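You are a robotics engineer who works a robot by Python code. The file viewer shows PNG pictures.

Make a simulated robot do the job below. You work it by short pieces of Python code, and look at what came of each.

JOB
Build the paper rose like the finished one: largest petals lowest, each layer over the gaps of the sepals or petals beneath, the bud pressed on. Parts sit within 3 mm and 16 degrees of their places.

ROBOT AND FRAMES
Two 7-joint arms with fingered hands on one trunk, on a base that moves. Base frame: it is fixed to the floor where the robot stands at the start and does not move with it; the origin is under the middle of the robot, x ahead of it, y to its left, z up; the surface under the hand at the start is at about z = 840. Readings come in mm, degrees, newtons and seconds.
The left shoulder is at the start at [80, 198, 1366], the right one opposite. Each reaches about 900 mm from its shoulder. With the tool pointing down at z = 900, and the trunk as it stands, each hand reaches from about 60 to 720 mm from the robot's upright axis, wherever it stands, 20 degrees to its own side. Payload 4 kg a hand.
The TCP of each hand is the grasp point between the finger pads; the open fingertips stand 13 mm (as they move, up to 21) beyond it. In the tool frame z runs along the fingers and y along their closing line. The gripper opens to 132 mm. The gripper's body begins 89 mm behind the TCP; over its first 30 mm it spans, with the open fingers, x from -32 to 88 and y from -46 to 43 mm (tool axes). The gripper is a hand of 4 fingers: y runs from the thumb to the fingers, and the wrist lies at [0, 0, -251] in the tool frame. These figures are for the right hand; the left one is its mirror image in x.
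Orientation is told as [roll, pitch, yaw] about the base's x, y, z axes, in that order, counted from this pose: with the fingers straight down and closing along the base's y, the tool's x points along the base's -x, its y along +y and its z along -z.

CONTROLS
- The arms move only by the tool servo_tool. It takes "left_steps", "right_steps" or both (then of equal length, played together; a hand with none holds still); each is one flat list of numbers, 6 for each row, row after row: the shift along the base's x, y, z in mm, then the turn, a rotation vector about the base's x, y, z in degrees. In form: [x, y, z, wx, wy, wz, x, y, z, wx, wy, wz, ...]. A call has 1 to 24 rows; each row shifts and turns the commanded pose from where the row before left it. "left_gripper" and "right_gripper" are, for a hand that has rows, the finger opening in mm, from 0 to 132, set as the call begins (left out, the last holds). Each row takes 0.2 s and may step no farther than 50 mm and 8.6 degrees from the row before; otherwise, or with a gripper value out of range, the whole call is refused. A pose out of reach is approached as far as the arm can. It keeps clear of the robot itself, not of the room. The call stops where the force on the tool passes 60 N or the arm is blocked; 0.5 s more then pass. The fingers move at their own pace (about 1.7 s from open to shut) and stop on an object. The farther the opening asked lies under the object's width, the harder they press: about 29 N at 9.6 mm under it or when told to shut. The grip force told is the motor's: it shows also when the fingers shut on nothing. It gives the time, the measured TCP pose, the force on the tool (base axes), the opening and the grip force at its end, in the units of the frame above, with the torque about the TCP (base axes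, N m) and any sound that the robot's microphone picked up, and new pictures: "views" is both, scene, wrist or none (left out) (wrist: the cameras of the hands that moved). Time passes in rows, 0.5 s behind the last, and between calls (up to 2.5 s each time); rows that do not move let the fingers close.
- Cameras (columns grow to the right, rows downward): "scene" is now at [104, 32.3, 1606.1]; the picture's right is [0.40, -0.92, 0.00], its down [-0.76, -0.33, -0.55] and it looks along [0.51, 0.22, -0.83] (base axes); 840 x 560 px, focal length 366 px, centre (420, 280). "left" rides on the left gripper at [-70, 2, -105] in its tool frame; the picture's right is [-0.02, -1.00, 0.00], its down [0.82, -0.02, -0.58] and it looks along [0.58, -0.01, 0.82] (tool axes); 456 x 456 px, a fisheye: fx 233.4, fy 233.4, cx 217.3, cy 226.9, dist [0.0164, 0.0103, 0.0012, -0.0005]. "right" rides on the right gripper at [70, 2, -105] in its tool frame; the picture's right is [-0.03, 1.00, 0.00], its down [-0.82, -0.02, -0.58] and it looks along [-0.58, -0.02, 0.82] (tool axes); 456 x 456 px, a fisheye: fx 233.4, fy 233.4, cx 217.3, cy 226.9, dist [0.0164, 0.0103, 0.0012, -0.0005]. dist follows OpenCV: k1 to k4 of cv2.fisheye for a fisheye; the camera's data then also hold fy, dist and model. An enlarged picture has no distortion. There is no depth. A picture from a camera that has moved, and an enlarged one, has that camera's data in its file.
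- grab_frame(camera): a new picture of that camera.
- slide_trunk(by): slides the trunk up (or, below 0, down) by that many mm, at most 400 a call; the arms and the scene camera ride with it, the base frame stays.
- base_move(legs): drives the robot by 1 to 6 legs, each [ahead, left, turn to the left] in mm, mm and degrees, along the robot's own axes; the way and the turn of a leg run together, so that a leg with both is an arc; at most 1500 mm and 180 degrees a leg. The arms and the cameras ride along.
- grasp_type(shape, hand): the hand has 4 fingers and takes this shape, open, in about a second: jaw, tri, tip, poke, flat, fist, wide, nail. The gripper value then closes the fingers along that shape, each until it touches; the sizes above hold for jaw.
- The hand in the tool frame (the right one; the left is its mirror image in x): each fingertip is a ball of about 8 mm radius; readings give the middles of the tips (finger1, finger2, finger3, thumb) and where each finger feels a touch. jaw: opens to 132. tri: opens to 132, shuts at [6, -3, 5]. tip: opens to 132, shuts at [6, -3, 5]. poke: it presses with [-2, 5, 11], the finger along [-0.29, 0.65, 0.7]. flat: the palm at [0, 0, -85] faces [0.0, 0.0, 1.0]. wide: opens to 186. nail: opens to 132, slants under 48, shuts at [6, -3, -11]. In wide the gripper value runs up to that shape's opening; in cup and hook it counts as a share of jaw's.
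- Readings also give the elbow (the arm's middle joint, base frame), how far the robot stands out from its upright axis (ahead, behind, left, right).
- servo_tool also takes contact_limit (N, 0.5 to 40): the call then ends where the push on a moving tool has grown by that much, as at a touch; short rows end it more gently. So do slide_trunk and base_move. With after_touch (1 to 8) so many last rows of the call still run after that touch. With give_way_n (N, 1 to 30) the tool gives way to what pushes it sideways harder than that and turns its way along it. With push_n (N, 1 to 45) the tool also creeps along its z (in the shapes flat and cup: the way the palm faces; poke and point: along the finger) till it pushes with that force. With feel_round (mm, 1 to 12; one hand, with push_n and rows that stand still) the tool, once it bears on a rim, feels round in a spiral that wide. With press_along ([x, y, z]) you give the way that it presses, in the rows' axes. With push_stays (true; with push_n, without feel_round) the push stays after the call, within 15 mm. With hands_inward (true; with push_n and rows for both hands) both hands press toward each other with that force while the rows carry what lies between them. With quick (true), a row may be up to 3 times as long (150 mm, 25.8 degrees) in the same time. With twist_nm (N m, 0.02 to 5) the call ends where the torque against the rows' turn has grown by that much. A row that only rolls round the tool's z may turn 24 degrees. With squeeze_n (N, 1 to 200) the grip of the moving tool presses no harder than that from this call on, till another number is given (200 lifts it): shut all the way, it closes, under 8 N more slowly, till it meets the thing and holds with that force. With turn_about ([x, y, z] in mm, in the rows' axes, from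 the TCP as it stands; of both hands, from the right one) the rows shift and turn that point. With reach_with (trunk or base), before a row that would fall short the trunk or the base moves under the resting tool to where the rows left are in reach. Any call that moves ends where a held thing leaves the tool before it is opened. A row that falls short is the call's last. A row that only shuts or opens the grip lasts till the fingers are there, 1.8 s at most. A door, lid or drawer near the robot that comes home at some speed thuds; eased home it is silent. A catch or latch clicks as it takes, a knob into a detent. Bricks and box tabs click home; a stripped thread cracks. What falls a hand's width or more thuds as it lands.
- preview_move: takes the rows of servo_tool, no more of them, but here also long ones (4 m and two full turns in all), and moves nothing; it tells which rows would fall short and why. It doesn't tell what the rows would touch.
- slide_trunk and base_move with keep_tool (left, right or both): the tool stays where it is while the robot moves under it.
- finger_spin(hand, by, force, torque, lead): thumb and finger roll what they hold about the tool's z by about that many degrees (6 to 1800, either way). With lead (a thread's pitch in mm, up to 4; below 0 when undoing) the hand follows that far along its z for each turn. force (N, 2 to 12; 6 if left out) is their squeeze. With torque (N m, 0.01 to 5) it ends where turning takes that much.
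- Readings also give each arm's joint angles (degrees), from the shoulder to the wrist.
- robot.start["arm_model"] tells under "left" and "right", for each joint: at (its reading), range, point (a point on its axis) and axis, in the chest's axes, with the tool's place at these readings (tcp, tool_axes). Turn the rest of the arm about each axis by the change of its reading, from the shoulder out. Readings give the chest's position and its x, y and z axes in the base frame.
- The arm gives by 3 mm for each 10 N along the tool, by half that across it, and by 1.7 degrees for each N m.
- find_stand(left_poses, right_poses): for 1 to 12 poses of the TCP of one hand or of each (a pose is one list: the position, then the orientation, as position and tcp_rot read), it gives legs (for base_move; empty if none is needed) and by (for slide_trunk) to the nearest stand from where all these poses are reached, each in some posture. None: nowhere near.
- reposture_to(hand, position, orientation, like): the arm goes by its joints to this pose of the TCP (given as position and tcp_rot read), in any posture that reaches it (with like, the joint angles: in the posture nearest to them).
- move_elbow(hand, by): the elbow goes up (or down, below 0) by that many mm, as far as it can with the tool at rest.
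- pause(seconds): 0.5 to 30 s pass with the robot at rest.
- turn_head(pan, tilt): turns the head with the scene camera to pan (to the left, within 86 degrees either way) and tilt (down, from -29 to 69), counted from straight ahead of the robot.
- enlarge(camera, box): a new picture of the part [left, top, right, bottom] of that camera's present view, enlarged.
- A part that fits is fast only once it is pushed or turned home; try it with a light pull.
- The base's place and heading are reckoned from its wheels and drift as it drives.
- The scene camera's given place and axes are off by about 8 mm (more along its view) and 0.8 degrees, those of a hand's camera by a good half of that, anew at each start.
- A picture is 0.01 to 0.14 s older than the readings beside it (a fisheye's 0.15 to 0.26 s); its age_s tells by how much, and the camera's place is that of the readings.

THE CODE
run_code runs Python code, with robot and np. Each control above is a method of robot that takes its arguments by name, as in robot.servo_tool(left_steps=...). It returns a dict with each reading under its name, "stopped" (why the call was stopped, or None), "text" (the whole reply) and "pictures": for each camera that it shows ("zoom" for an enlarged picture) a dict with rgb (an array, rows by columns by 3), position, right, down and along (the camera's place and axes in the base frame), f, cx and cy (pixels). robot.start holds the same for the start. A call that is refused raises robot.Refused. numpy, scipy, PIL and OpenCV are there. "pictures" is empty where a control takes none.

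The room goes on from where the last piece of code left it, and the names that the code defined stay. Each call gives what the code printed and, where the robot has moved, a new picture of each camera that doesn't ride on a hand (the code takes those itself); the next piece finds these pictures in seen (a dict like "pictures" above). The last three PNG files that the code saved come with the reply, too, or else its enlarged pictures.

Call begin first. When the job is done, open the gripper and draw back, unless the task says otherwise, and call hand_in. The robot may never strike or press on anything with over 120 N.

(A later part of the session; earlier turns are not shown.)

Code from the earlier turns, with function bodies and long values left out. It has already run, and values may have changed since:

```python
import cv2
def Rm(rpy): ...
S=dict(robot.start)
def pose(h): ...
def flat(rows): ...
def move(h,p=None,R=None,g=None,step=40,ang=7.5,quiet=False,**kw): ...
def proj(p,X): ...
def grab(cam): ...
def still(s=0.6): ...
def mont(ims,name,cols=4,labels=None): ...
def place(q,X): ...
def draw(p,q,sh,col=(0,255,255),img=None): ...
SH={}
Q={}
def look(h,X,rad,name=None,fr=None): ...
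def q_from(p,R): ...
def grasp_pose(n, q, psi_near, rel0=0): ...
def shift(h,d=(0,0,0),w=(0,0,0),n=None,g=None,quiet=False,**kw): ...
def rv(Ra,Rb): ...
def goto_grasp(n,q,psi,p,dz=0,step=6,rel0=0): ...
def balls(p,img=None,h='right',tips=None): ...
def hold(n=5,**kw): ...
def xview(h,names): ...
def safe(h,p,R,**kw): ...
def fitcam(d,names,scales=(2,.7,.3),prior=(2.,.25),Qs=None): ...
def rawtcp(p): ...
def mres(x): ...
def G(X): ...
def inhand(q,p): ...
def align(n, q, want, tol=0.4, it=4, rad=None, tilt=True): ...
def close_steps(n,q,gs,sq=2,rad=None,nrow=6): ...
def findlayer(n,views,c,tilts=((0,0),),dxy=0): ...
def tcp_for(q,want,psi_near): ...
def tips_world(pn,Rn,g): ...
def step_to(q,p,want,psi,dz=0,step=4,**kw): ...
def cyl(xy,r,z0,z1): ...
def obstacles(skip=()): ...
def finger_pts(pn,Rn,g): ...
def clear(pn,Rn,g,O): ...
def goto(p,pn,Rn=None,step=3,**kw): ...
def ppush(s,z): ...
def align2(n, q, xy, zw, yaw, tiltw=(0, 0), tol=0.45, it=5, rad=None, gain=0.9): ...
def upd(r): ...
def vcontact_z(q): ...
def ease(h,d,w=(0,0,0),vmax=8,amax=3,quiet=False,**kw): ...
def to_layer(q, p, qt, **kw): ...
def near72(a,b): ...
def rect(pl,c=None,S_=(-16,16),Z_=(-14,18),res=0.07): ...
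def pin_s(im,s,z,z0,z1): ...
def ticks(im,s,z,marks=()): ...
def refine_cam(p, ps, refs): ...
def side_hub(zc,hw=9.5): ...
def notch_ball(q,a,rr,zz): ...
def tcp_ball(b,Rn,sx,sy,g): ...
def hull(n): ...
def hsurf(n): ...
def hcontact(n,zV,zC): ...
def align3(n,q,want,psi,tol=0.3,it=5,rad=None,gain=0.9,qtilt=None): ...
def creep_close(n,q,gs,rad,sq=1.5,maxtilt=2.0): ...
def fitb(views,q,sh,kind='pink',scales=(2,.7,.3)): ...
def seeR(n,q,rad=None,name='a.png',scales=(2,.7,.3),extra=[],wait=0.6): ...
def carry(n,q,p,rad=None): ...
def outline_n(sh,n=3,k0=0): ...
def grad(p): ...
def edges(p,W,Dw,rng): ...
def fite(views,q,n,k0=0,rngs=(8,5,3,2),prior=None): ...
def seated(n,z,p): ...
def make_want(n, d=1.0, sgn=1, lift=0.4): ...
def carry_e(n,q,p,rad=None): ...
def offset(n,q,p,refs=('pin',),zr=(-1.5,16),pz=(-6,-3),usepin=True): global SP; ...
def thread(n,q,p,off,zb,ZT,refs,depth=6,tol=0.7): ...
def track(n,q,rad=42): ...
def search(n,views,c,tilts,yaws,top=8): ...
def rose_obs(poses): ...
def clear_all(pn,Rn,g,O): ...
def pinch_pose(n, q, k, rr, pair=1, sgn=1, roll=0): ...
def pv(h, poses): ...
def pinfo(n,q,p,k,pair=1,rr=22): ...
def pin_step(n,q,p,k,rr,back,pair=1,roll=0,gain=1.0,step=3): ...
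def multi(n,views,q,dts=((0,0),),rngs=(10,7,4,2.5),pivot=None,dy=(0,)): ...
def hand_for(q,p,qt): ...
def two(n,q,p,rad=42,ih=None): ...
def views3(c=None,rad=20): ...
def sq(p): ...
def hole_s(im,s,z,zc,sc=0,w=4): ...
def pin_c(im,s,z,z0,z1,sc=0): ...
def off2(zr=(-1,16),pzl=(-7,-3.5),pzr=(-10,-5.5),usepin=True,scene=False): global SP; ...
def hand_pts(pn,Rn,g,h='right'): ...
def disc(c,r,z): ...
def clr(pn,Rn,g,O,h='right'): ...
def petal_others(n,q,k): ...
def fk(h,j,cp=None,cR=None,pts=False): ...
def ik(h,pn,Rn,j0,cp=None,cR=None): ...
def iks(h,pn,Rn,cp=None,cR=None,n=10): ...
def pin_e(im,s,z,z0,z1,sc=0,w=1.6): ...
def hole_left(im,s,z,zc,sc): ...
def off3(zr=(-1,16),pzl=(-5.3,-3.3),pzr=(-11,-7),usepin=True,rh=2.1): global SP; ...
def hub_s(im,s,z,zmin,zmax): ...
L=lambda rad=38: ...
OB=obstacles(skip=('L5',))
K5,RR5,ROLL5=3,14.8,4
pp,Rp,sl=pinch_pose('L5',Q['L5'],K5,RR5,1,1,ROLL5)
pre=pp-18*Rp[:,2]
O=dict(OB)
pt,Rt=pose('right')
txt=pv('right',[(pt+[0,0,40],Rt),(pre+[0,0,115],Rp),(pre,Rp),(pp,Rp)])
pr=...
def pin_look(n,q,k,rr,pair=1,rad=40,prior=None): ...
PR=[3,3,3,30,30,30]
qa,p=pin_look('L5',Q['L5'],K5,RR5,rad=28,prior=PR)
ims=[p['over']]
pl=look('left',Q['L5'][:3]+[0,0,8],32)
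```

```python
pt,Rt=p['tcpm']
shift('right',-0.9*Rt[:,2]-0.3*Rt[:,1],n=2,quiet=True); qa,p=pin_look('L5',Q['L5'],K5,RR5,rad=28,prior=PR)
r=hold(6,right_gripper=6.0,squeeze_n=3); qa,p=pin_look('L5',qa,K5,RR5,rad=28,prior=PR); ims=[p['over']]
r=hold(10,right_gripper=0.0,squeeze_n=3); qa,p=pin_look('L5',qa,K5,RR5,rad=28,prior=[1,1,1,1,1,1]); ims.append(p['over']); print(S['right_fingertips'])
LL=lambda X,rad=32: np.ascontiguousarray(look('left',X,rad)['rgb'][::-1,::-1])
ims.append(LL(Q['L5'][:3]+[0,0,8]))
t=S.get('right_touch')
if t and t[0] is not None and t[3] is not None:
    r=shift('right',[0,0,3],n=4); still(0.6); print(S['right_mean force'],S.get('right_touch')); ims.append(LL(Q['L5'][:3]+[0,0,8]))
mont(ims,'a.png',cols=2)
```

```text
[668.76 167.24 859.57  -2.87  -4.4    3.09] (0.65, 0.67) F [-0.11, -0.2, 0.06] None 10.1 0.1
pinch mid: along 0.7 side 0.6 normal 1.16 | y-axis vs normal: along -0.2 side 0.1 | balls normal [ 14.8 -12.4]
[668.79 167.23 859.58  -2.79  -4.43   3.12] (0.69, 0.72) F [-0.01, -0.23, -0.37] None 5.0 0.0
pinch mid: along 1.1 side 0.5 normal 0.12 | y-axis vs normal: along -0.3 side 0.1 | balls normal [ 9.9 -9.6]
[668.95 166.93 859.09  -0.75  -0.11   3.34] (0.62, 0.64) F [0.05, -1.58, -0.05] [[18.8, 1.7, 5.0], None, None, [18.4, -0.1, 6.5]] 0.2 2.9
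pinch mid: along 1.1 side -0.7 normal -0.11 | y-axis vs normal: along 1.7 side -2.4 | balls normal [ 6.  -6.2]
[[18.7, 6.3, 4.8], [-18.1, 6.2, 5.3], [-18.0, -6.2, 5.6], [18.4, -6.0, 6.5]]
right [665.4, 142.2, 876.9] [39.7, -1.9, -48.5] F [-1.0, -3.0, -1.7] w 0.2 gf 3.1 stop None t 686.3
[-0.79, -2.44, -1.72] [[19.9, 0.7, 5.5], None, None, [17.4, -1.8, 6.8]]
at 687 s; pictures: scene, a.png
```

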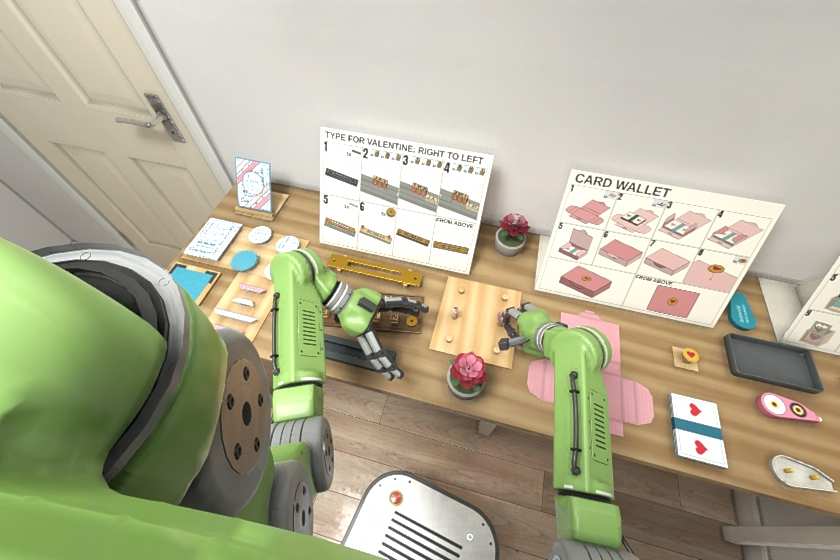

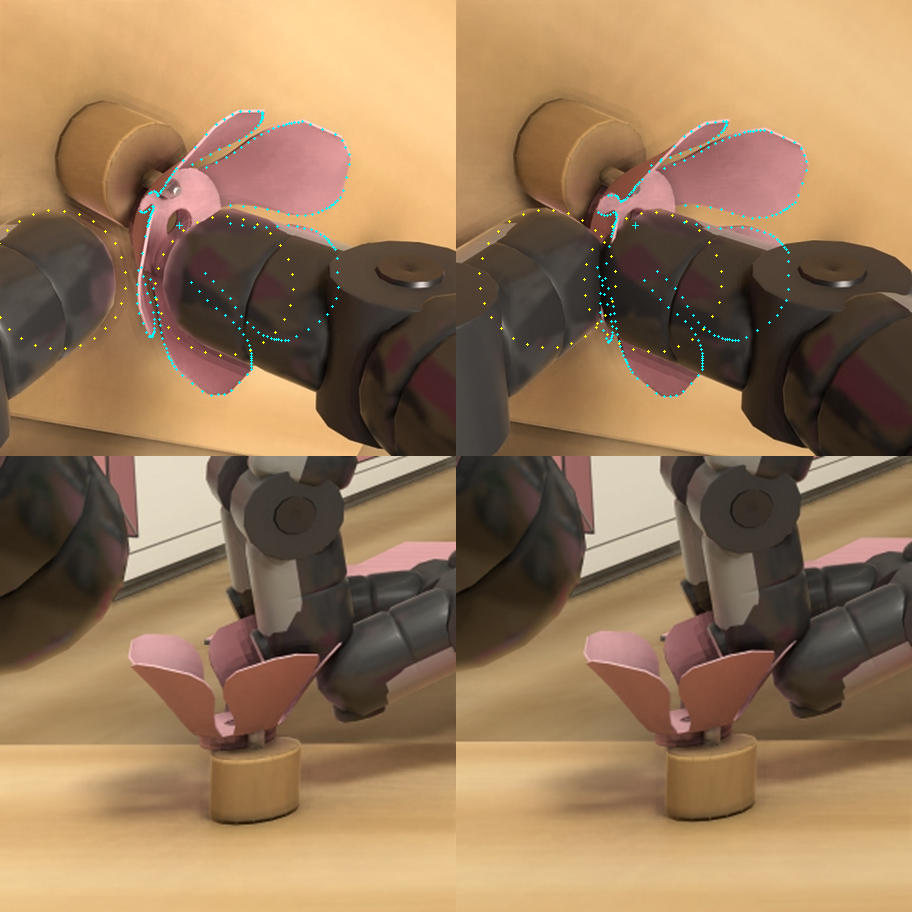

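```python
def st5(d,w=(0,0,0),n=3,**kw):
    r=shift('right',d,w,n=n,quiet=True,**kw); still(0.7); print(np.round(d,1),S['right_position'],'F',S['right_mean force'],S.get('right_touch'),S['right_grip_force'],r['stopped']); return LL(Q['L5'][:3]+[0,0,8],24)
ims=[st5([-0.4,-1.2,0.3])]
F=np.array(S['right_mean force']); ims.append(st5([0.4*F[0]-0.1,0.4*F[1]-0.3,0.8]))
F=np.array(S['right_mean force']); ims.append(st5([0.4*F[0]-0.1,0.4*F[1]-0.3,0.8]))
qa,p=pin_look('L5',qa,K5,RR5,rad=28,prior=[1,1,1,1,1,1]); ims.append(p['over'])
mont(ims,'a.png',cols=2)
```

```text
[-0.4 -1.2  0.3] [664.8, 141.3, 878.4] F [-0.78, -0.87, -3.22] [[19.8, 0.2, 5.1], None, None, [18.3, -0.7, 7.2]] 2.8 None
[-0.4 -0.6  0.8] [663.6, 140.2, 879.7] F [-0.01, -0.46, -2.96] [[18.9, 0.2, 5.6], None, None, [18.1, -1.0, 7.1]] 3.0 None
[-0.1 -0.5  0.8] [664.7, 139.9, 880.1] F [-2.96, 0.19, -3.05] [[20.8, -0.4, 6.7], None, None, [19.0, -1.6, 6.8]] 2.9 None
[667.67 166.96 860.72  -0.4    1.37   3.27] (0.68, 0.6) F [-2.79, -0.39, -2.7] [[19.7, -1.6, 6.3], None, None, [19.2, -0.9, 7.4]] 0.2 3.3
pinch mid: along 4.8 side 0.2 normal 0.50 | y-axis vs normal: along 2.5 side -3.3 | balls normal [ 7.1 -6.1]
at 692 s; pictures: scene, a.png
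```

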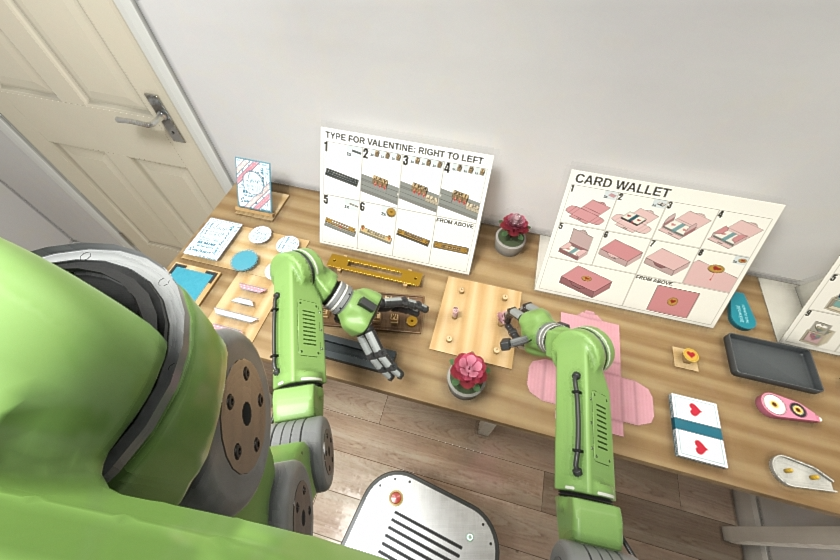

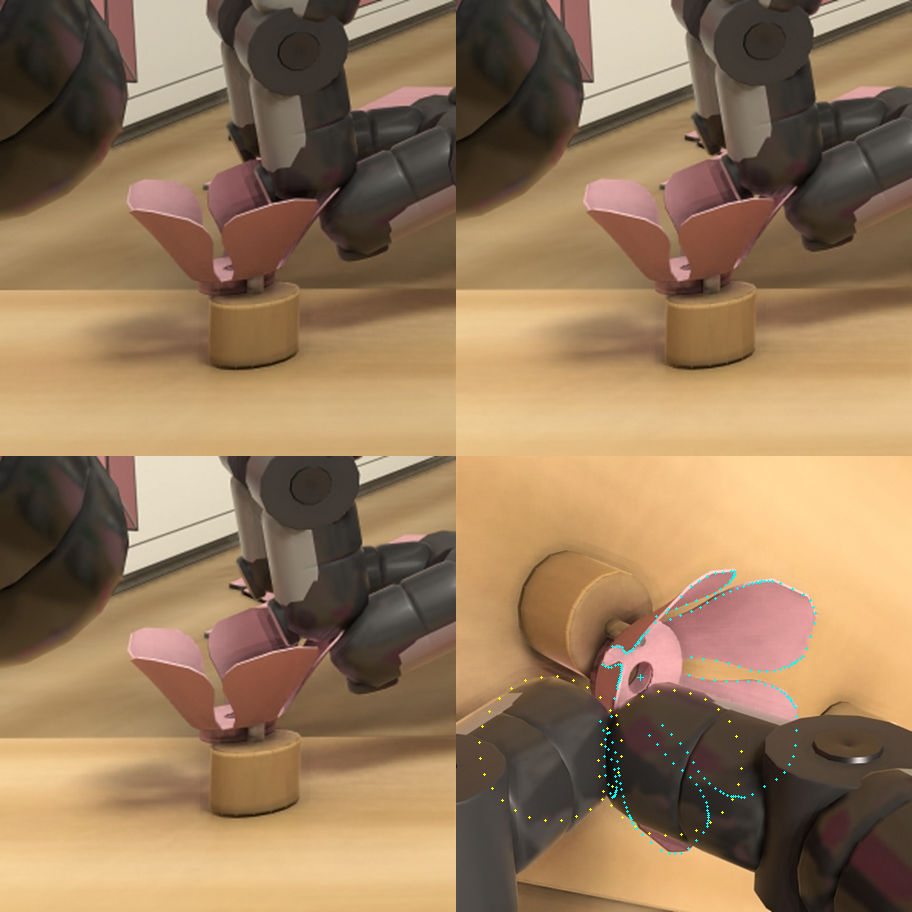

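```python
r=hold(8,right_gripper=9.0); qa,p=pin_look('L5',qa,K5,RR5,rad=28,prior=[1,1,1,1,1,1]); ims=[p['over']]
pl=look('left',Q['L5'][:3]+[0,0,8],24); ims.append(draw(pl,qa,SH['L5'])[::-1,::-1])
pin_step('L5',qa,p,K5,RR5,-1.2,1,ROLL5,gain=0.7,step=2); qa,p=pin_look('L5',qa,K5,RR5,rad=28,prior=[1,1,1,5,5,5]); ims.append(p['over'])
mont(ims,'a.png',cols=3)
```

```text
[667.61 166.21 860.5   -3.31  -3.05   3.58] (0.67, 0.65) F [0.06, -0.03, -0.4] None 9.6 0.1
pinch mid: along 5.7 side 1.8 normal 1.29 | y-axis vs normal: along 1.2 side 0.2 | balls normal [ 13.9 -11.3]
step [ 1.73  3.02 -6.01]
[667.74 167.   860.88  -3.66  -3.31   3.51] (0.64, 0.67) F [-0.2, -0.16, 0.19] None 9.6 0.1
pinch mid: along -0.3 side 0.9 normal 0.36 | y-axis vs normal: along 1.1 side 0.5 | balls normal [ 13.  -12.3]
at 697 s; pictures: scene, a.png
```

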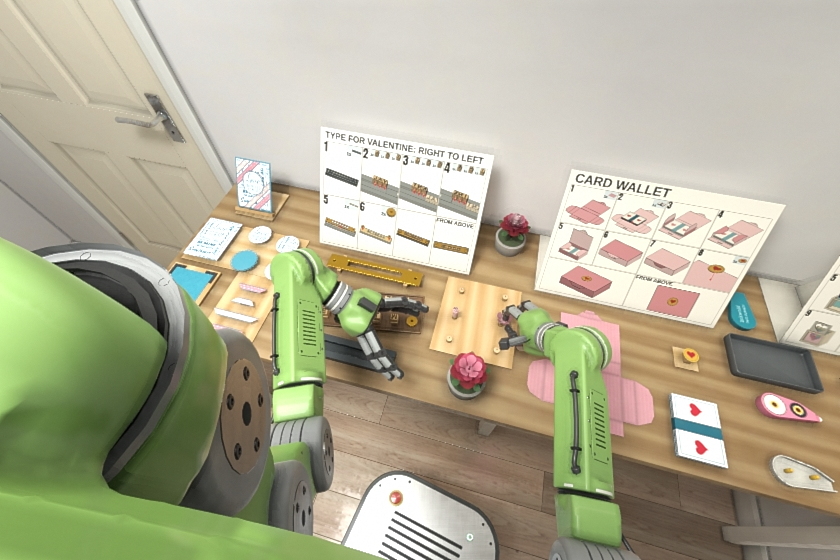

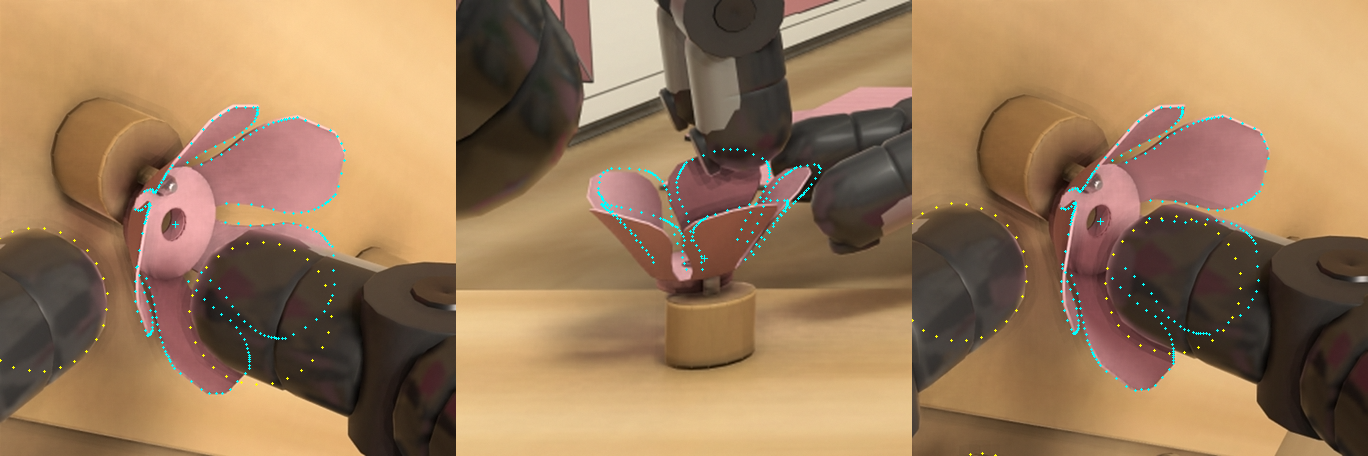

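```python
pt,Rt=p['tcpm']
shift('right',0.8*Rt[:,2],n=2,quiet=True)
r=hold(10,right_gripper=0.0,squeeze_n=4); r=hold(6,right_gripper=0.0,squeeze_n=12)
qa,p=pin_look('L5',qa,K5,RR5,rad=28,prior=[1,1,1,1,1,1]); ims=[p['over']]; print(S['right_fingertips'])
for i in range(5):
    F=np.array(S['right_mean force']); ims.append(st5([np.clip(0.15*F[0],-.5,.5),np.clip(0.15*F[1],-.5,.5),1.3]))
    F2=np.array(S['right_mean force'])
    if np.linalg.norm(F2)>11 or (i>0 and np.linalg.norm(F2)<1): break
qa,p=pin_look('L5',qa,K5,RR5,rad=28,prior=[1,1,1,1,1,1]); ims.append(p['over'])
mont([cv2.resize(i,(340,340),interpolation=cv2.INTER_AREA) for i in ims],'a.png',cols=4)
```

```text
[668.17 166.58 859.37  -2.33  -0.86   0.07] (0.79, 0.54) F [-0.95, -0.94, 0.08] [[18.8, -0.7, 4.6], None, None, [19.1, -1.6, 6.2]] 0.1 13.1
pinch mid: along -1.5 side -0.2 normal -0.13 | y-axis vs normal: along 2.2 side -3.9 | balls normal [ 5.4 -5.6]
[[18.1, 5.1, 4.8], [-17.9, 5.0, 5.4], [-17.6, -4.9, 5.3], [19.1, -5.9, 5.2]]
[-0.1 -0.1  1.3] [666.7, 142.7, 874.3] F [-1.14, -2.69, -0.12] [[19.5, -0.2, 5.9], None, None, [19.0, -1.9, 5.8]] 12.3 None
[-0.2 -0.4  1.3] [665.8, 142.7, 874.5] F [2.29, -2.06, -2.61] [[18.8, -0.2, 5.7], None, None, [19.9, -2.4, 5.3]] 11.7 None
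[ 0.3 -0.3  1.3] [665.9, 142.8, 874.9] F [1.92, -2.41, -4.55] [[18.9, -0.4, 5.3], None, None, [18.0, -1.9, 5.8]] 12.5 None
[ 0.3 -0.4  1.3] [666.1, 143.2, 874.9] F [1.86, -2.19, -5.85] [[18.7, -1.0, 4.8], None, None, [18.8, -2.3, 5.5]] 12.4 None
[ 0.3 -0.3  1.3] [667.1, 143.2, 878.5] F [0.07, 0.07, -11.31] [[19.2, -3.3, 4.1], None, None, [17.8, -3.7, 7.2]] 12.0 None
[667.75 166.1  860.38  -2.55  -0.1   -0.81] (0.76, 0.6) F [-1.43, 0.05, -11.93] [[18.8, -3.1, 4.0], None, None, [18.0, -4.1, 7.5]] 0.1 12.0
pinch mid: along 0.1 side 0.3 normal 1.10 | y-axis vs normal: along 2.9 side -4.9 | balls normal [ 7.5 -5.3]
at 710 s; pictures: scene, a.png
```

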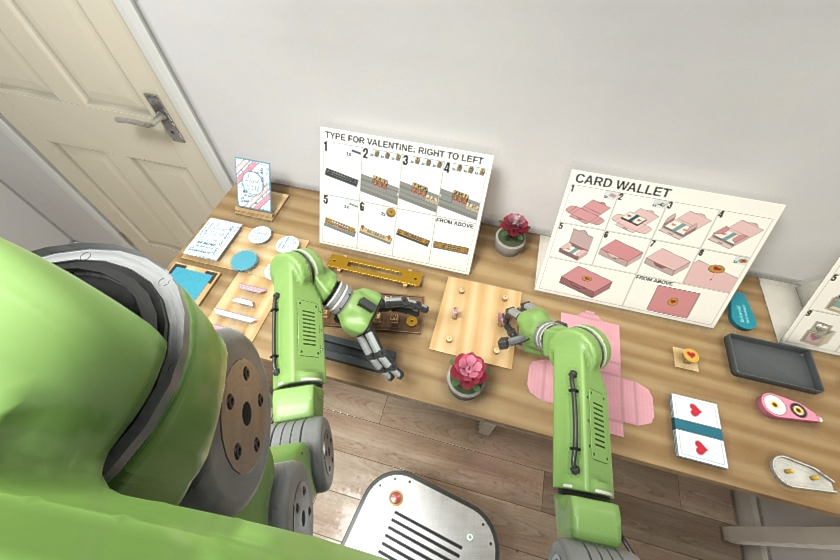

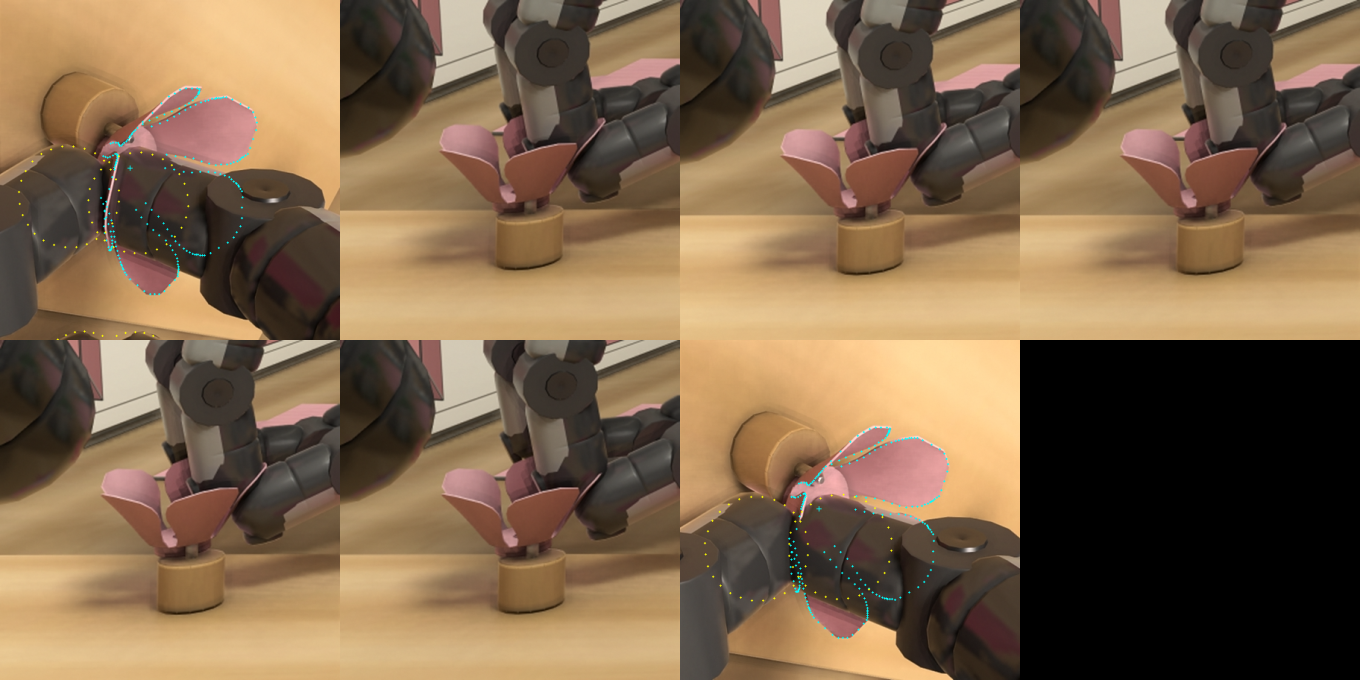

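```python
r=hold(4,right_gripper=0.0,squeeze_n=20); print(S['right_mean force'],S['right_grip_force'],S['right_fingertips'])
PP5=np.array([662.0,170.3,858.])
def twist(w,dz=0,n=5,lat=(0,0)):
    pt,Rt=pose('right'); w=np.array(w,float)
    r=upd(robot.servo_tool(right_steps=flat([[lat[0]/n,lat[1]/n,dz/n,*(w/n)]]*n+[[0]*6]*3),turn_about=[float(x) for x in PP5-pt]))
    print(w,dz,S['right_position'],S['right_tcp_rot'],'F',S['right_mean force'],S.get('right_touch'),S['right_grip_force'],r['stopped']); return r
ims=[]
for a in (10,-20,20,-10):
    r=twist([0,0,a]); ims.append(LL(Q['L5'][:3]+[0,0,8],24))
    F=np.array(S['right_mean force'])
    if r['stopped'] or np.linalg.norm(F)>20 or np.linalg.norm(F)<1: break
qa,p=pin_look('L5',qa,K5,RR5,rad=28,prior=[1,1,1,1,1,1]); ims.append(p['over'])
mont([cv2.resize(i,(400,400),interpolation=cv2.INTER_AREA) for i in ims],'a.png',cols=3)
```

```text
[-2.16, -0.53, -12.52] 19.8 [[17.6, 4.4, 4.4], [-17.9, 5.0, 5.4], [-17.9, -4.6, 4.8], [19.0, -8.7, 6.0]]
[ 0.  0. 10.] 0 [669.7, 145.4, 877.9] [39.9, -2.0, -38.1] F [-6.72, -0.26, -11.74] [[19.2, -2.3, 3.8], None, None, [17.9, -3.2, 5.5]] 19.9 None
[  0.   0. -20.] 0 [662.0, 142.3, 876.8] [39.9, -2.1, -58.3] F [-1.23, -3.62, -10.18] [[17.7, -1.7, 3.6], None, None, [19.0, -3.3, 6.1]] 19.7 None
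[ 0.  0. 20.] 0 [669.3, 144.7, 877.9] [40.0, -2.2, -38.0] F [-8.43, -2.7, -8.85] [[20.5, -1.9, 4.4], None, None, [18.6, -3.8, 5.6]] 20.2 None
[  0.   0. -10.] 0 [668.1, 142.4, 877.6] [39.9, -2.0, -47.9] F [-5.75, -4.14, -10.81] [[18.8, -2.0, 4.6], None, None, [18.4, -2.5, 5.6]] 20.2 None
[668.08 165.74 859.37  -1.68   1.01  -1.23] (0.62, 0.67) F [-5.56, -4.4, -10.88] [[18.5, -2.1, 5.2], None, None, [17.5, -3.1, 7.1]] 0.1 19.6
pinch mid: along 0.7 side 0.3 normal 0.17 | y-axis vs normal: along 3.4 side -6.4 | balls normal [ 6.  -5.7]
at 719 s; pictures: scene, a.png
```

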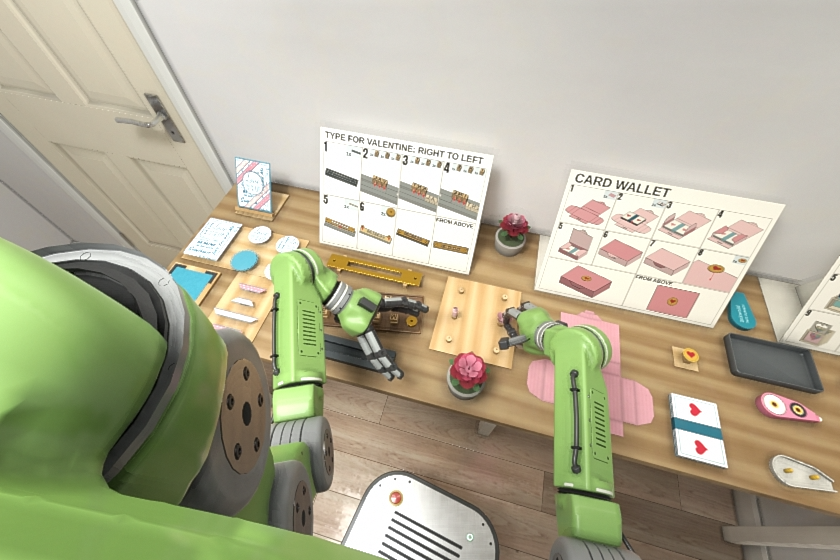

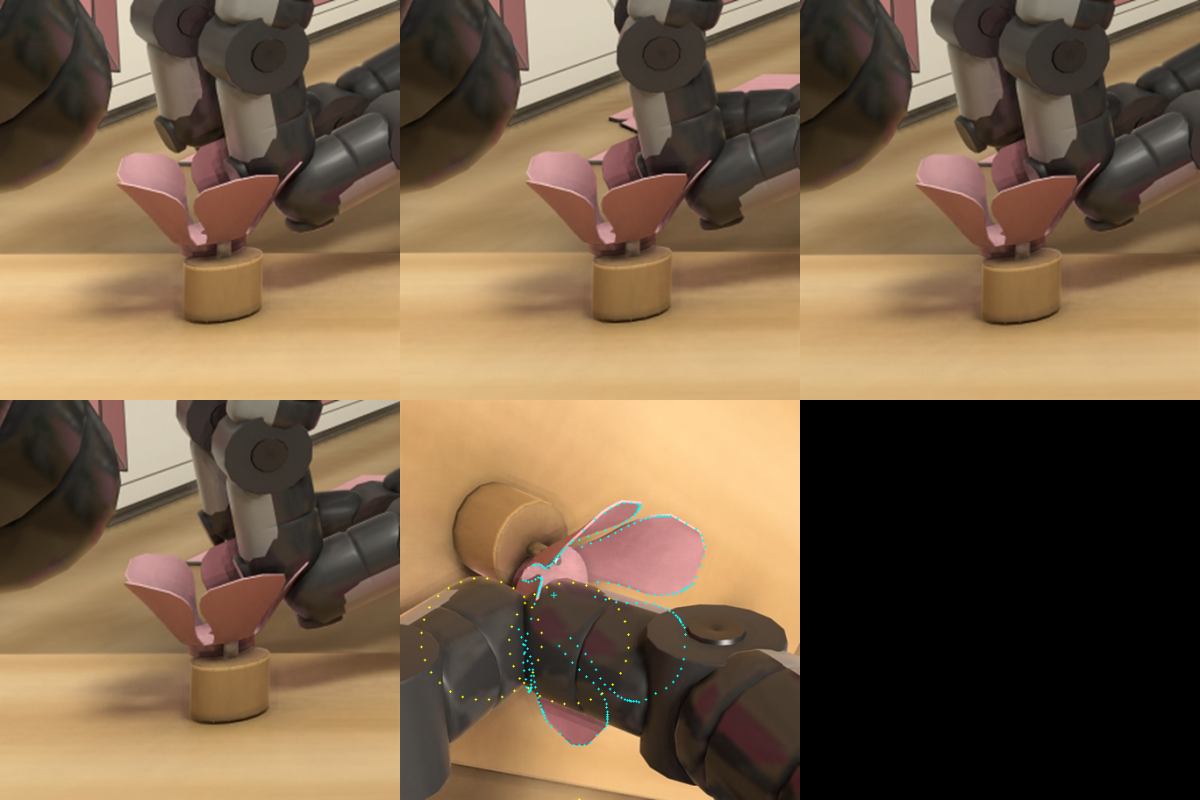

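```python
for i in range(3):
    F=np.array(S['right_mean force'])
    if np.linalg.norm(F)<2: break
    st5(np.clip(F*[0.15,0.15,0.3],-3.5,3.5))
r=hold(8,right_gripper=10.0,squeeze_n=4); qa,p=pin_look('L5',Q['L5'],K5,RR5,rad=28,prior=[1,1,1,1,1,1]); ims=[p['over']]
pt,Rt=pose('right'); shift('right',-14*Rt[:,2],n=5,quiet=True); still(0.6)
qa,p=pin_look('L5',qa,K5,RR5,rad=28,prior=[1,1,1,1,1,1])
ims=[look('right',PP5+[2,-1,0],10)['rgb'],LL(PP5+[3,0,0],10),p['over']]
mont(ims,'a.png',cols=3)
```

```text
[-0.8 -0.7 -3.3] [666.9, 142.7, 876.0] F [-4.44, -3.76, -5.98] [[18.4, -1.9, 5.6], None, None, [18.2, -2.5, 4.4]] 19.8 None
[-0.7 -0.6 -1.8] [666.9, 142.6, 876.0] F [-4.48, -3.74, -5.32] [[18.8, -1.3, 5.0], None, None, [18.1, -2.9, 4.8]] 20.2 None
[-0.7 -0.6 -1.6] [666.0, 143.8, 876.2] F [-3.76, -3.04, -2.81] [[19.9, -0.3, 4.8], None, None, [17.5, -2.2, 5.1]] 19.6 None
[667.01 166.68 859.84  -4.09  -1.64  -1.75] (0.62, 0.65) F [-0.31, -0.09, -0.21] None 11.6 0.0
pinch mid: along 0.1 side 1.2 normal 1.26 | y-axis vs normal: along 3.1 side -4.4 | balls normal [ 14.5 -12. ]
[667.12 165.6  860.48  -4.09  -1.4   -2.08] (0.56, 0.7) F [-0.03, 0.06, -0.04] None 11.6 0.2
pinch mid: along 11.9 side 2.4 normal -1.50 | y-axis vs normal: along 3.3 side -4.7 | balls normal [ 11.7 -14.7]
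at 729 s; pictures: scene, a.png
```

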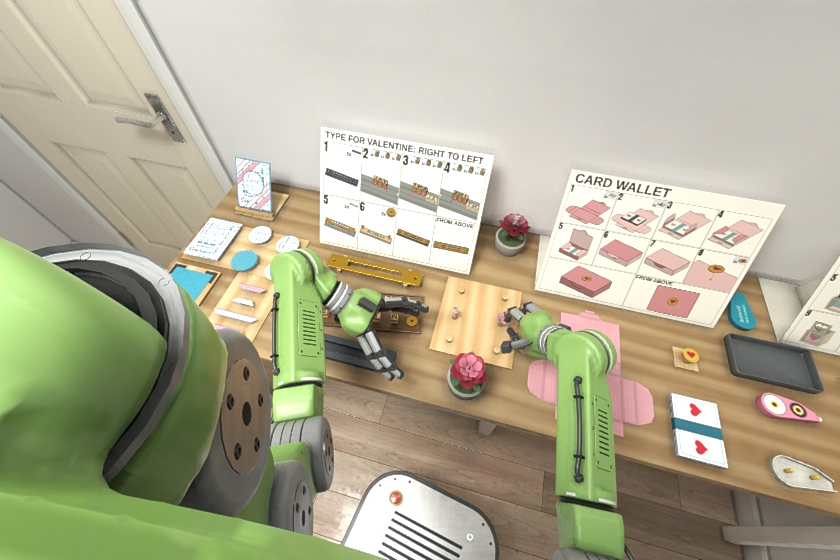

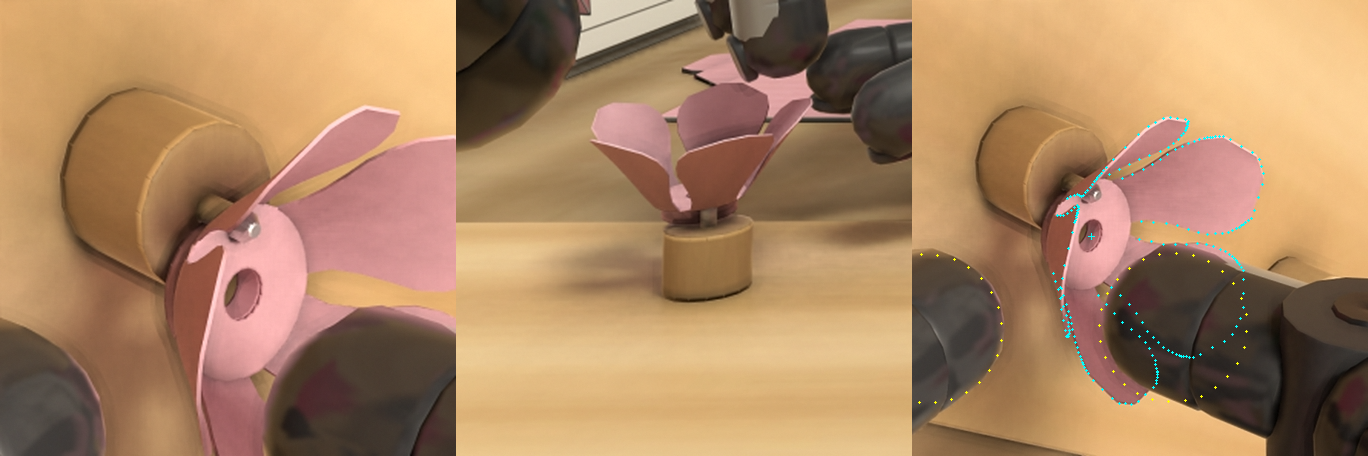

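```python
pin_step('L5',qa,p,K5,RR5,4,1,ROLL5,gain=0.8,step=2); qa,p=pin_look('L5',qa,K5,RR5,rad=28,prior=[1,1,1,5,5,5])
pin_step('L5',qa,p,K5,RR5,-1,1,ROLL5,gain=0.5,step=2); qa,p=pin_look('L5',qa,K5,RR5,rad=28,prior=[1,1,1,5,5,5])
r=hold(10,right_gripper=0.0,squeeze_n=4); r=hold(6,right_gripper=0.0,squeeze_n=22)
qa,p=pin_look('L5',qa,K5,RR5,rad=28,prior=[1,1,1,1,1,1]); print(S['right_fingertips'])
def LZ():
    pl=look('left',PP5+[3,0,6],10); u,v=proj(pl,PP5)[0]; M=np.float32([[1,0,260-u],[0,1,170-v]])
    return np.ascontiguousarray(cv2.warpAffine(pl['rgb'],M,(456,456))[::-1,::-1][90:390,40:380])
ims=[LZ()]; dl=np.array([0.34,0.64,0.68]); Fp=0
for i in range(7):
    r=shift('right',dl*1.6,n=3,quiet=True); still(0.6); F=np.array(S['right_mean force']); Fn=np.linalg.norm(F)
    print(i,S['right_position'],'F',F,round(Fn,1),S.get('right_touch'),S['right_grip_force'],r['stopped']); ims.append(LZ())
    if Fn>19 or r['stopped'] or (Fp>5 and Fn<0.5*Fp): break
    Fp=Fn
print(S['right_fingertips'])
mont(ims,'a.png',cols=4)
```

```text
step [ 3.17  3.82 -5.47]
[666.95 166.07 860.36  -4.18  -1.55  -1.93] (0.63, 0.67) F [0.15, -0.15, 0.41] None 11.6 0.0
pinch mid: along 5.1 side 0.6 normal -0.62 | y-axis vs normal: along 3.2 side -4.5 | balls normal [ 12.6 -13.9]
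step [ 2.55  2.14 -4.2 ]
[667.28 166.44 860.4   -4.3   -1.56  -1.85] (0.5, 0.72) F [-0.15, -0.51, -0.02] None 11.6 0.1
pinch mid: along 0.5 side -0.3 normal -0.55 | y-axis vs normal: along 3.2 side -4.4 | balls normal [ 12.7 -13.8]
[667.4  167.04 859.69  -0.32   0.27  -1.9 ] (0.65, 0.62) F [1.83, -1.65, 0.38] [[19.3, 0.2, 4.7], None, None, [17.5, -0.4, 5.5]] 0.1 22.1
pinch mid: along 0.6 side 0.2 normal -0.14 | y-axis vs normal: along 2.2 side -7.1 | balls normal [ 5.1 -5.4]
[[17.7, 4.7, 5.1], [-18.0, 5.5, 5.0], [-18.4, -4.8, 4.9], [17.9, -5.9, 3.7]]
0 [664.8, 143.2, 875.6] F [ 1.88 -3.86 -0.1 ] 4.3 [[19.0, -0.6, 5.0], None, None, [18.2, -0.5, 4.5]] 21.8 None
1 [665.3, 143.2, 875.8] F [-0.12 -5.7  -0.67] 5.7 [[20.5, 0.0, 4.3], None, None, [17.8, -2.0, 5.1]] 22.6 None
2 [665.3, 143.5, 876.3] F [ 0.96 -7.27 -1.9 ] 7.6 [[19.9, -0.2, 3.6], None, None, [18.0, -2.6, 4.9]] 21.9 None
3 [664.6, 144.2, 876.2] F [-1.57 -6.53 -1.73] 6.9 [[19.6, -0.4, 4.1], None, None, [17.8, -2.0, 4.6]] 21.9 None
4 [664.7, 144.2, 877.1] F [-2.83 -6.67 -2.47] 7.7 [[19.6, -0.1, 4.3], None, None, [18.1, -3.0, 5.2]] 22.2 None
5 [663.9, 144.9, 878.5] F [-3.62 -6.49 -2.5 ] 7.8 [[20.5, -1.4, 3.9], None, None, [16.9, -2.7, 4.2]] 22.1 None
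6 [664.4, 146.5, 879.0] F [-5.5  -5.99 -2.6 ] 8.5 [[19.7, -0.8, 5.3], None, None, [16.3, -3.3, 4.9]] 21.7 None
[[18.1, 4.2, 5.9], [-18.0, 5.5, 5.0], [-18.4, -4.8, 4.9], [18.8, -6.7, 4.9]]
at 748 s; pictures: scene, a.png
```

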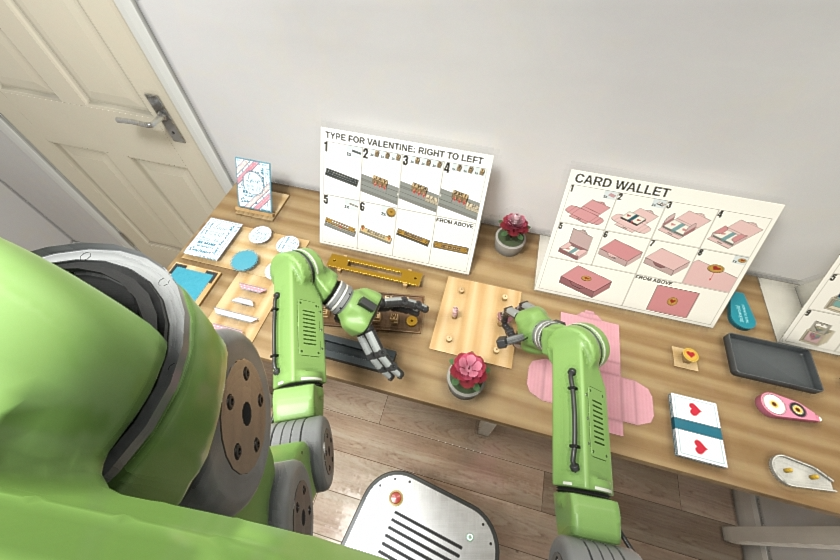

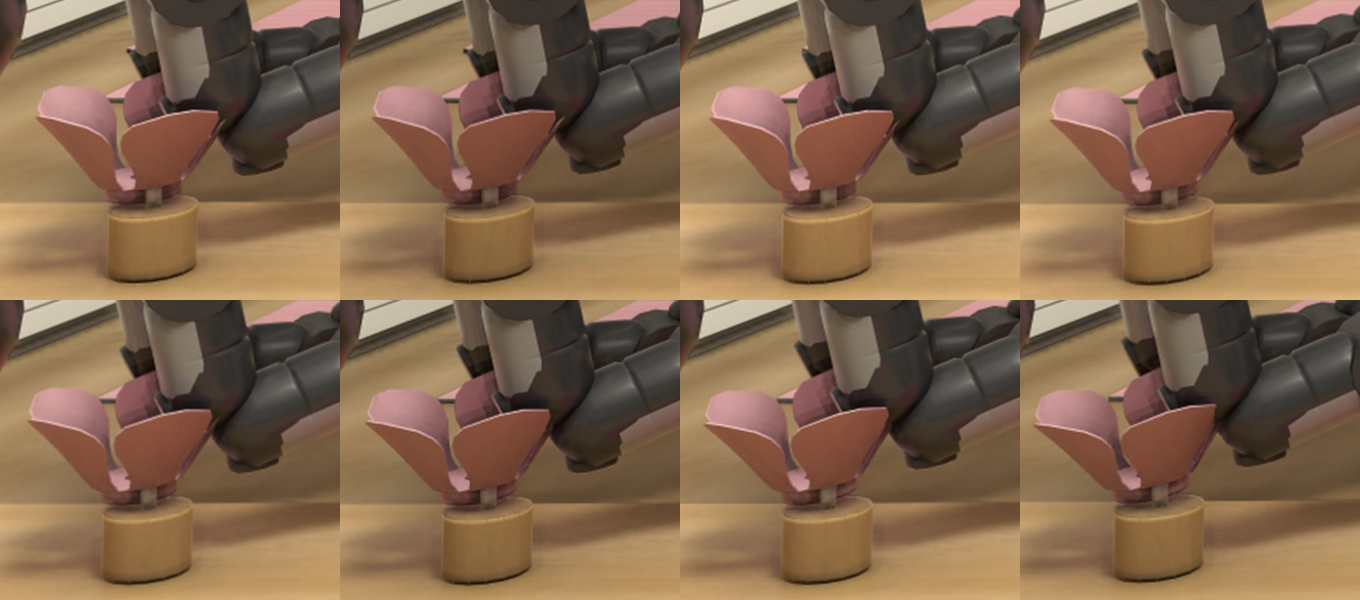

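```python
def pstep(d,w=(0,0,0),n=3):
    pt,Rt=pose('right'); c=Rt@[18,0,5.2]; d=np.array(d,float); w=np.array(w,float)
    r=upd(robot.servo_tool(right_steps=flat([[*(d/n),*(w/n)]]*n),turn_about=[float(x) for x in c])); still(0.6)
    F=np.array(S['right_mean force']); print(S['right_position'],S['right_tcp_rot'],'F',F,round(np.linalg.norm(F),1),S.get('right_touch'),S['right_grip_force'],r['stopped']); return r,F
ax=np.array([-0.88,0.47,0]); ims=[]; Fp=8.5
for i in range(7):
    r,F=pstep(dl*1.3,ax*3.5); Fn=np.linalg.norm(F); ims.append(LZ())
    if Fn>19 or r['stopped'] or (Fn<2): break
qa,p=pin_look('L5',qa,K5,RR5,rad=28,prior=[1,1,1,1,1,1]); ims.append(cv2.resize(p['rgb'],(300,300)))
mont(ims,'a.png',cols=4)
```

```text
[664.3, 148.6, 880.3] [36.3, -3.2, -47.9] F [-8.65 -5.45 -1.45] 10.3 [[19.7, -0.8, 8.3], None, None, [17.0, -3.5, 5.1]] 21.7 None
[664.6, 150.3, 882.5] [32.9, -3.8, -47.7] F [-7.43 -5.86 -1.83] 9.6 [[21.3, -0.2, 8.4], None, None, [17.6, -3.5, 5.3]] 22.2 None
[664.7, 152.9, 886.4] [29.8, -4.9, -47.2] F [-12.03  -2.01   3.64] 12.7 None 22.2 None
[665.2, 155.1, 887.9] [26.4, -6.3, -46.9] F [-9.74 -0.46  2.58] 10.1 None 22.0 None
[664.8, 156.6, 889.8] [23.1, -7.3, -46.6] F [-10.24   0.05   1.45] 10.3 None 22.1 None
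[665.7, 158.1, 889.8] [19.9, -8.6, -46.4] F [-9.69 -0.83  1.9 ] 9.9 None 21.7 None
[665.3, 159.0, 890.2] [16.0, -9.7, -45.2] F [-8.76 -0.85  0.13] 8.8 None 21.6 None
[667.74 167.77 858.85   0.71   0.12  -1.09] (0.99, 0.34) F [-8.55, -0.87, 0.23] None 0.1 22.0
pinch mid: along 9.0 side -11.3 normal 11.11 | y-axis vs normal: along -22.3 side -12.2 | balls normal [14.5  7.8]
at 759 s; pictures: scene, a.png
```

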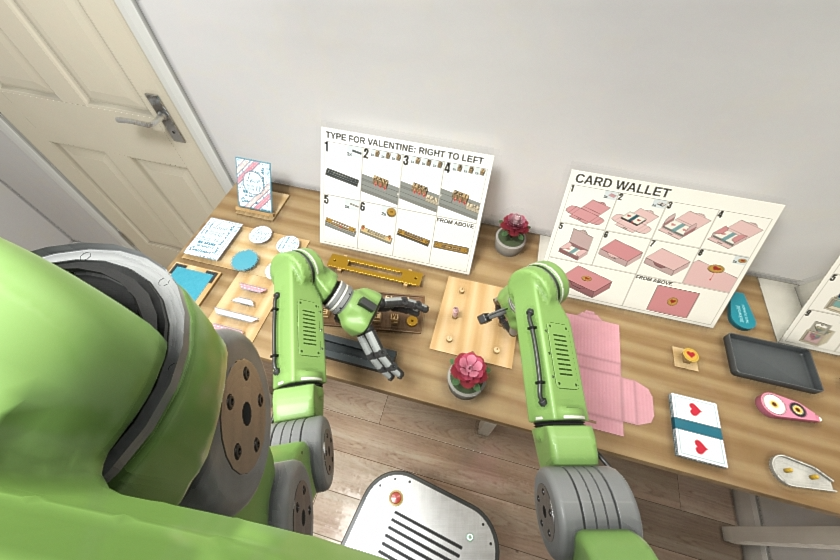

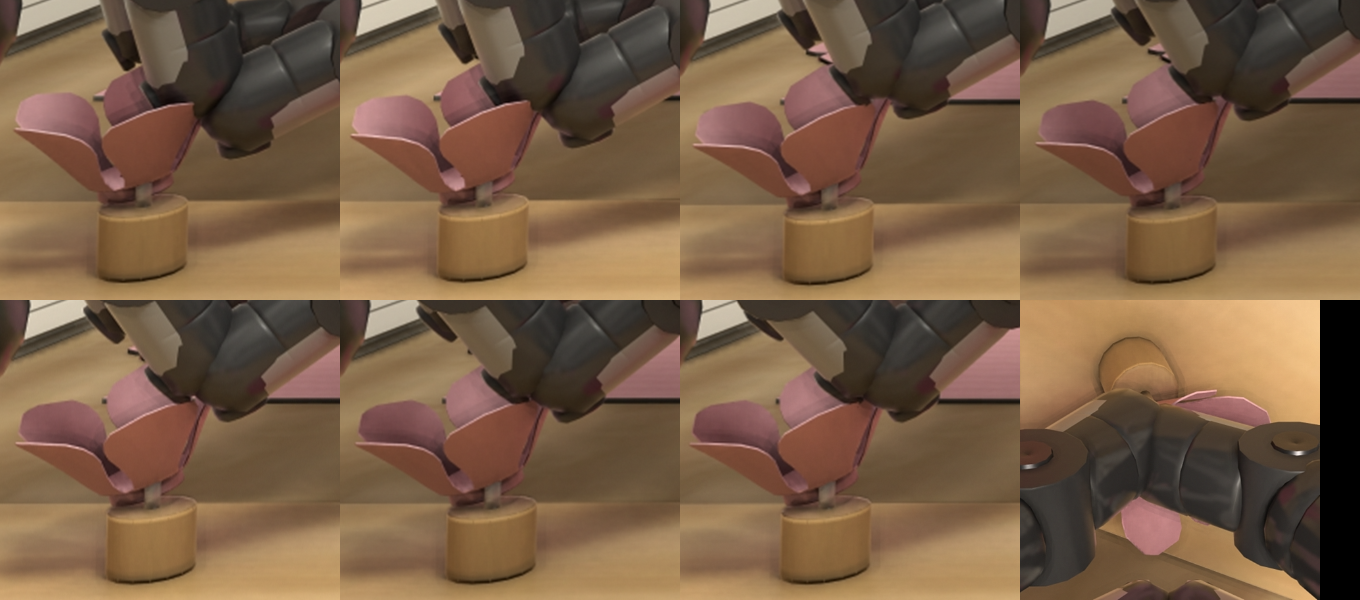

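```python
r=still(0.8); print({k:r[k] for k in r if k.startswith('right_')})
pl=look('left',PP5+[5,-15,25],70); pl2=look('left',PP5+[3,0,12],10)
mont([pl['rgb'][::-1,::-1],balls(pl2)[::-1,::-1],grab('right')['rgb']],'a.png',cols=3)
```

```text
{'right_position': [670.9, 159.9, 892.1], 'right_tcp_rot': [16.5, -10.0, -45.6], 'right_ft_force': [-0.5, -0.2, 0.1], 'right_mean force': [-3.52, -0.24, 0.24], 'right_moment': [0.01, 0.01, 0.0], 'right_grip_width': 0.1, 'right_grip_force': 22.0, 'right_shape': 'jaw', 'right_fingertips': [[17.9, 1.0, 3.4], [-18.0, 5.5, 5.0], [-18.4, -4.8, 4.9], [19.6, -5.5, 3.7]], 'right_joint angles': [-24.5, -3.1, 43.6, 58.7, 25.5, -96.1, 8.0], 'right_elbow': [311.5, 7.7, 1116.3]}
at 760 s; pictures: scene, a.png
```

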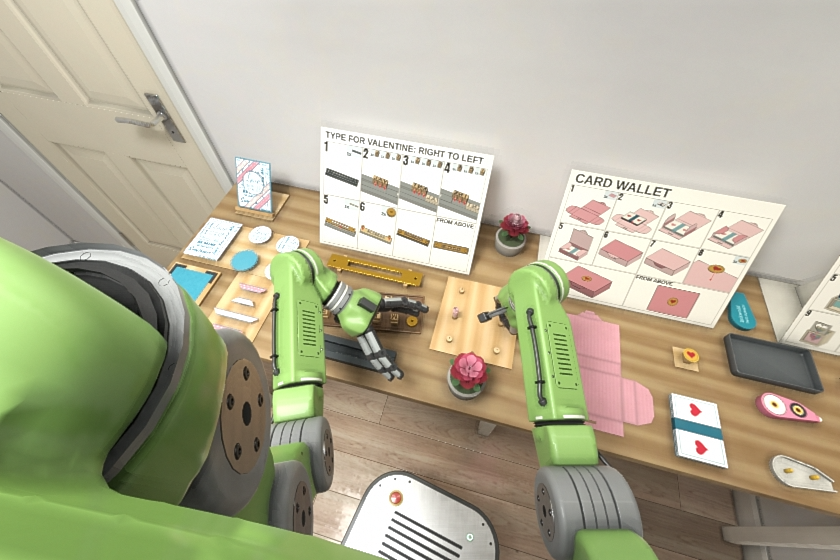

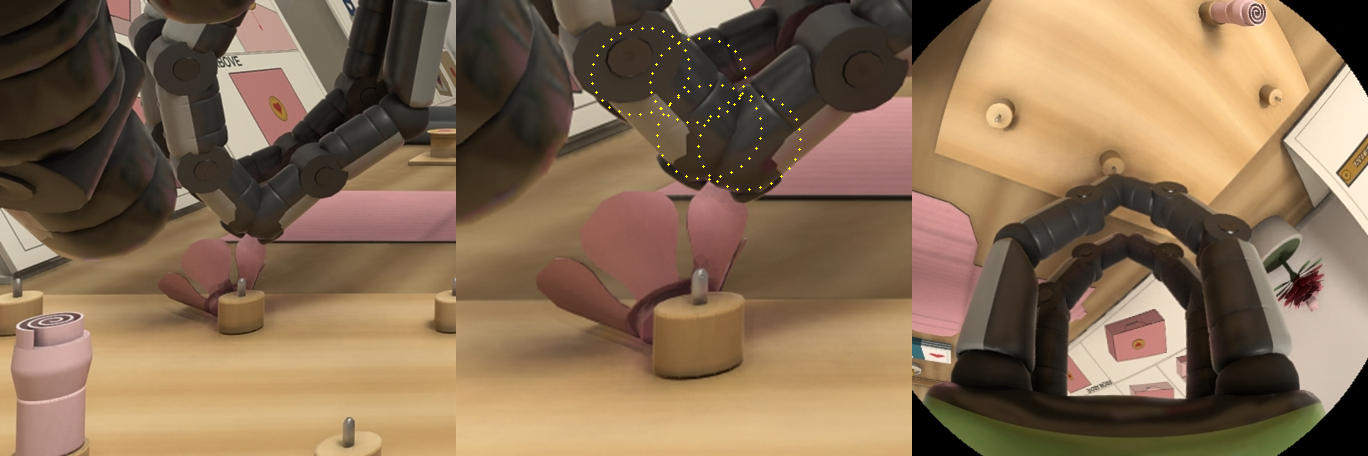

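```python
still(1.0)
r=shift('right',[0,0,40],n=5,g=70,squeeze_n=3)
r=safe('right',[690,140,935],Rm([0,0,-40]),step=8,ang=4); still(0.7)
f=grab('right'); pr=look('right',[685,155,850],60); pl=look('left',[685,155,855],50)
mont([f['rgb'],pr['rgb'],pl['rgb'][::-1,::-1]],'a.png',cols=3)
```

```text
right [671.7, 160.3, 931.6] [16.6, -10.0, -45.7] F [0.2, -0.1, 0.0] w 69.6 gf 0.0 stop None t 762.7
right [689.6, 137.5, 935.9] [0.2, 0.0, -40.1] F [-0.5, 0.0, 0.1] w 69.6 gf 0.0 stop None t 764.3
at 765 s; pictures: scene, a.png
```

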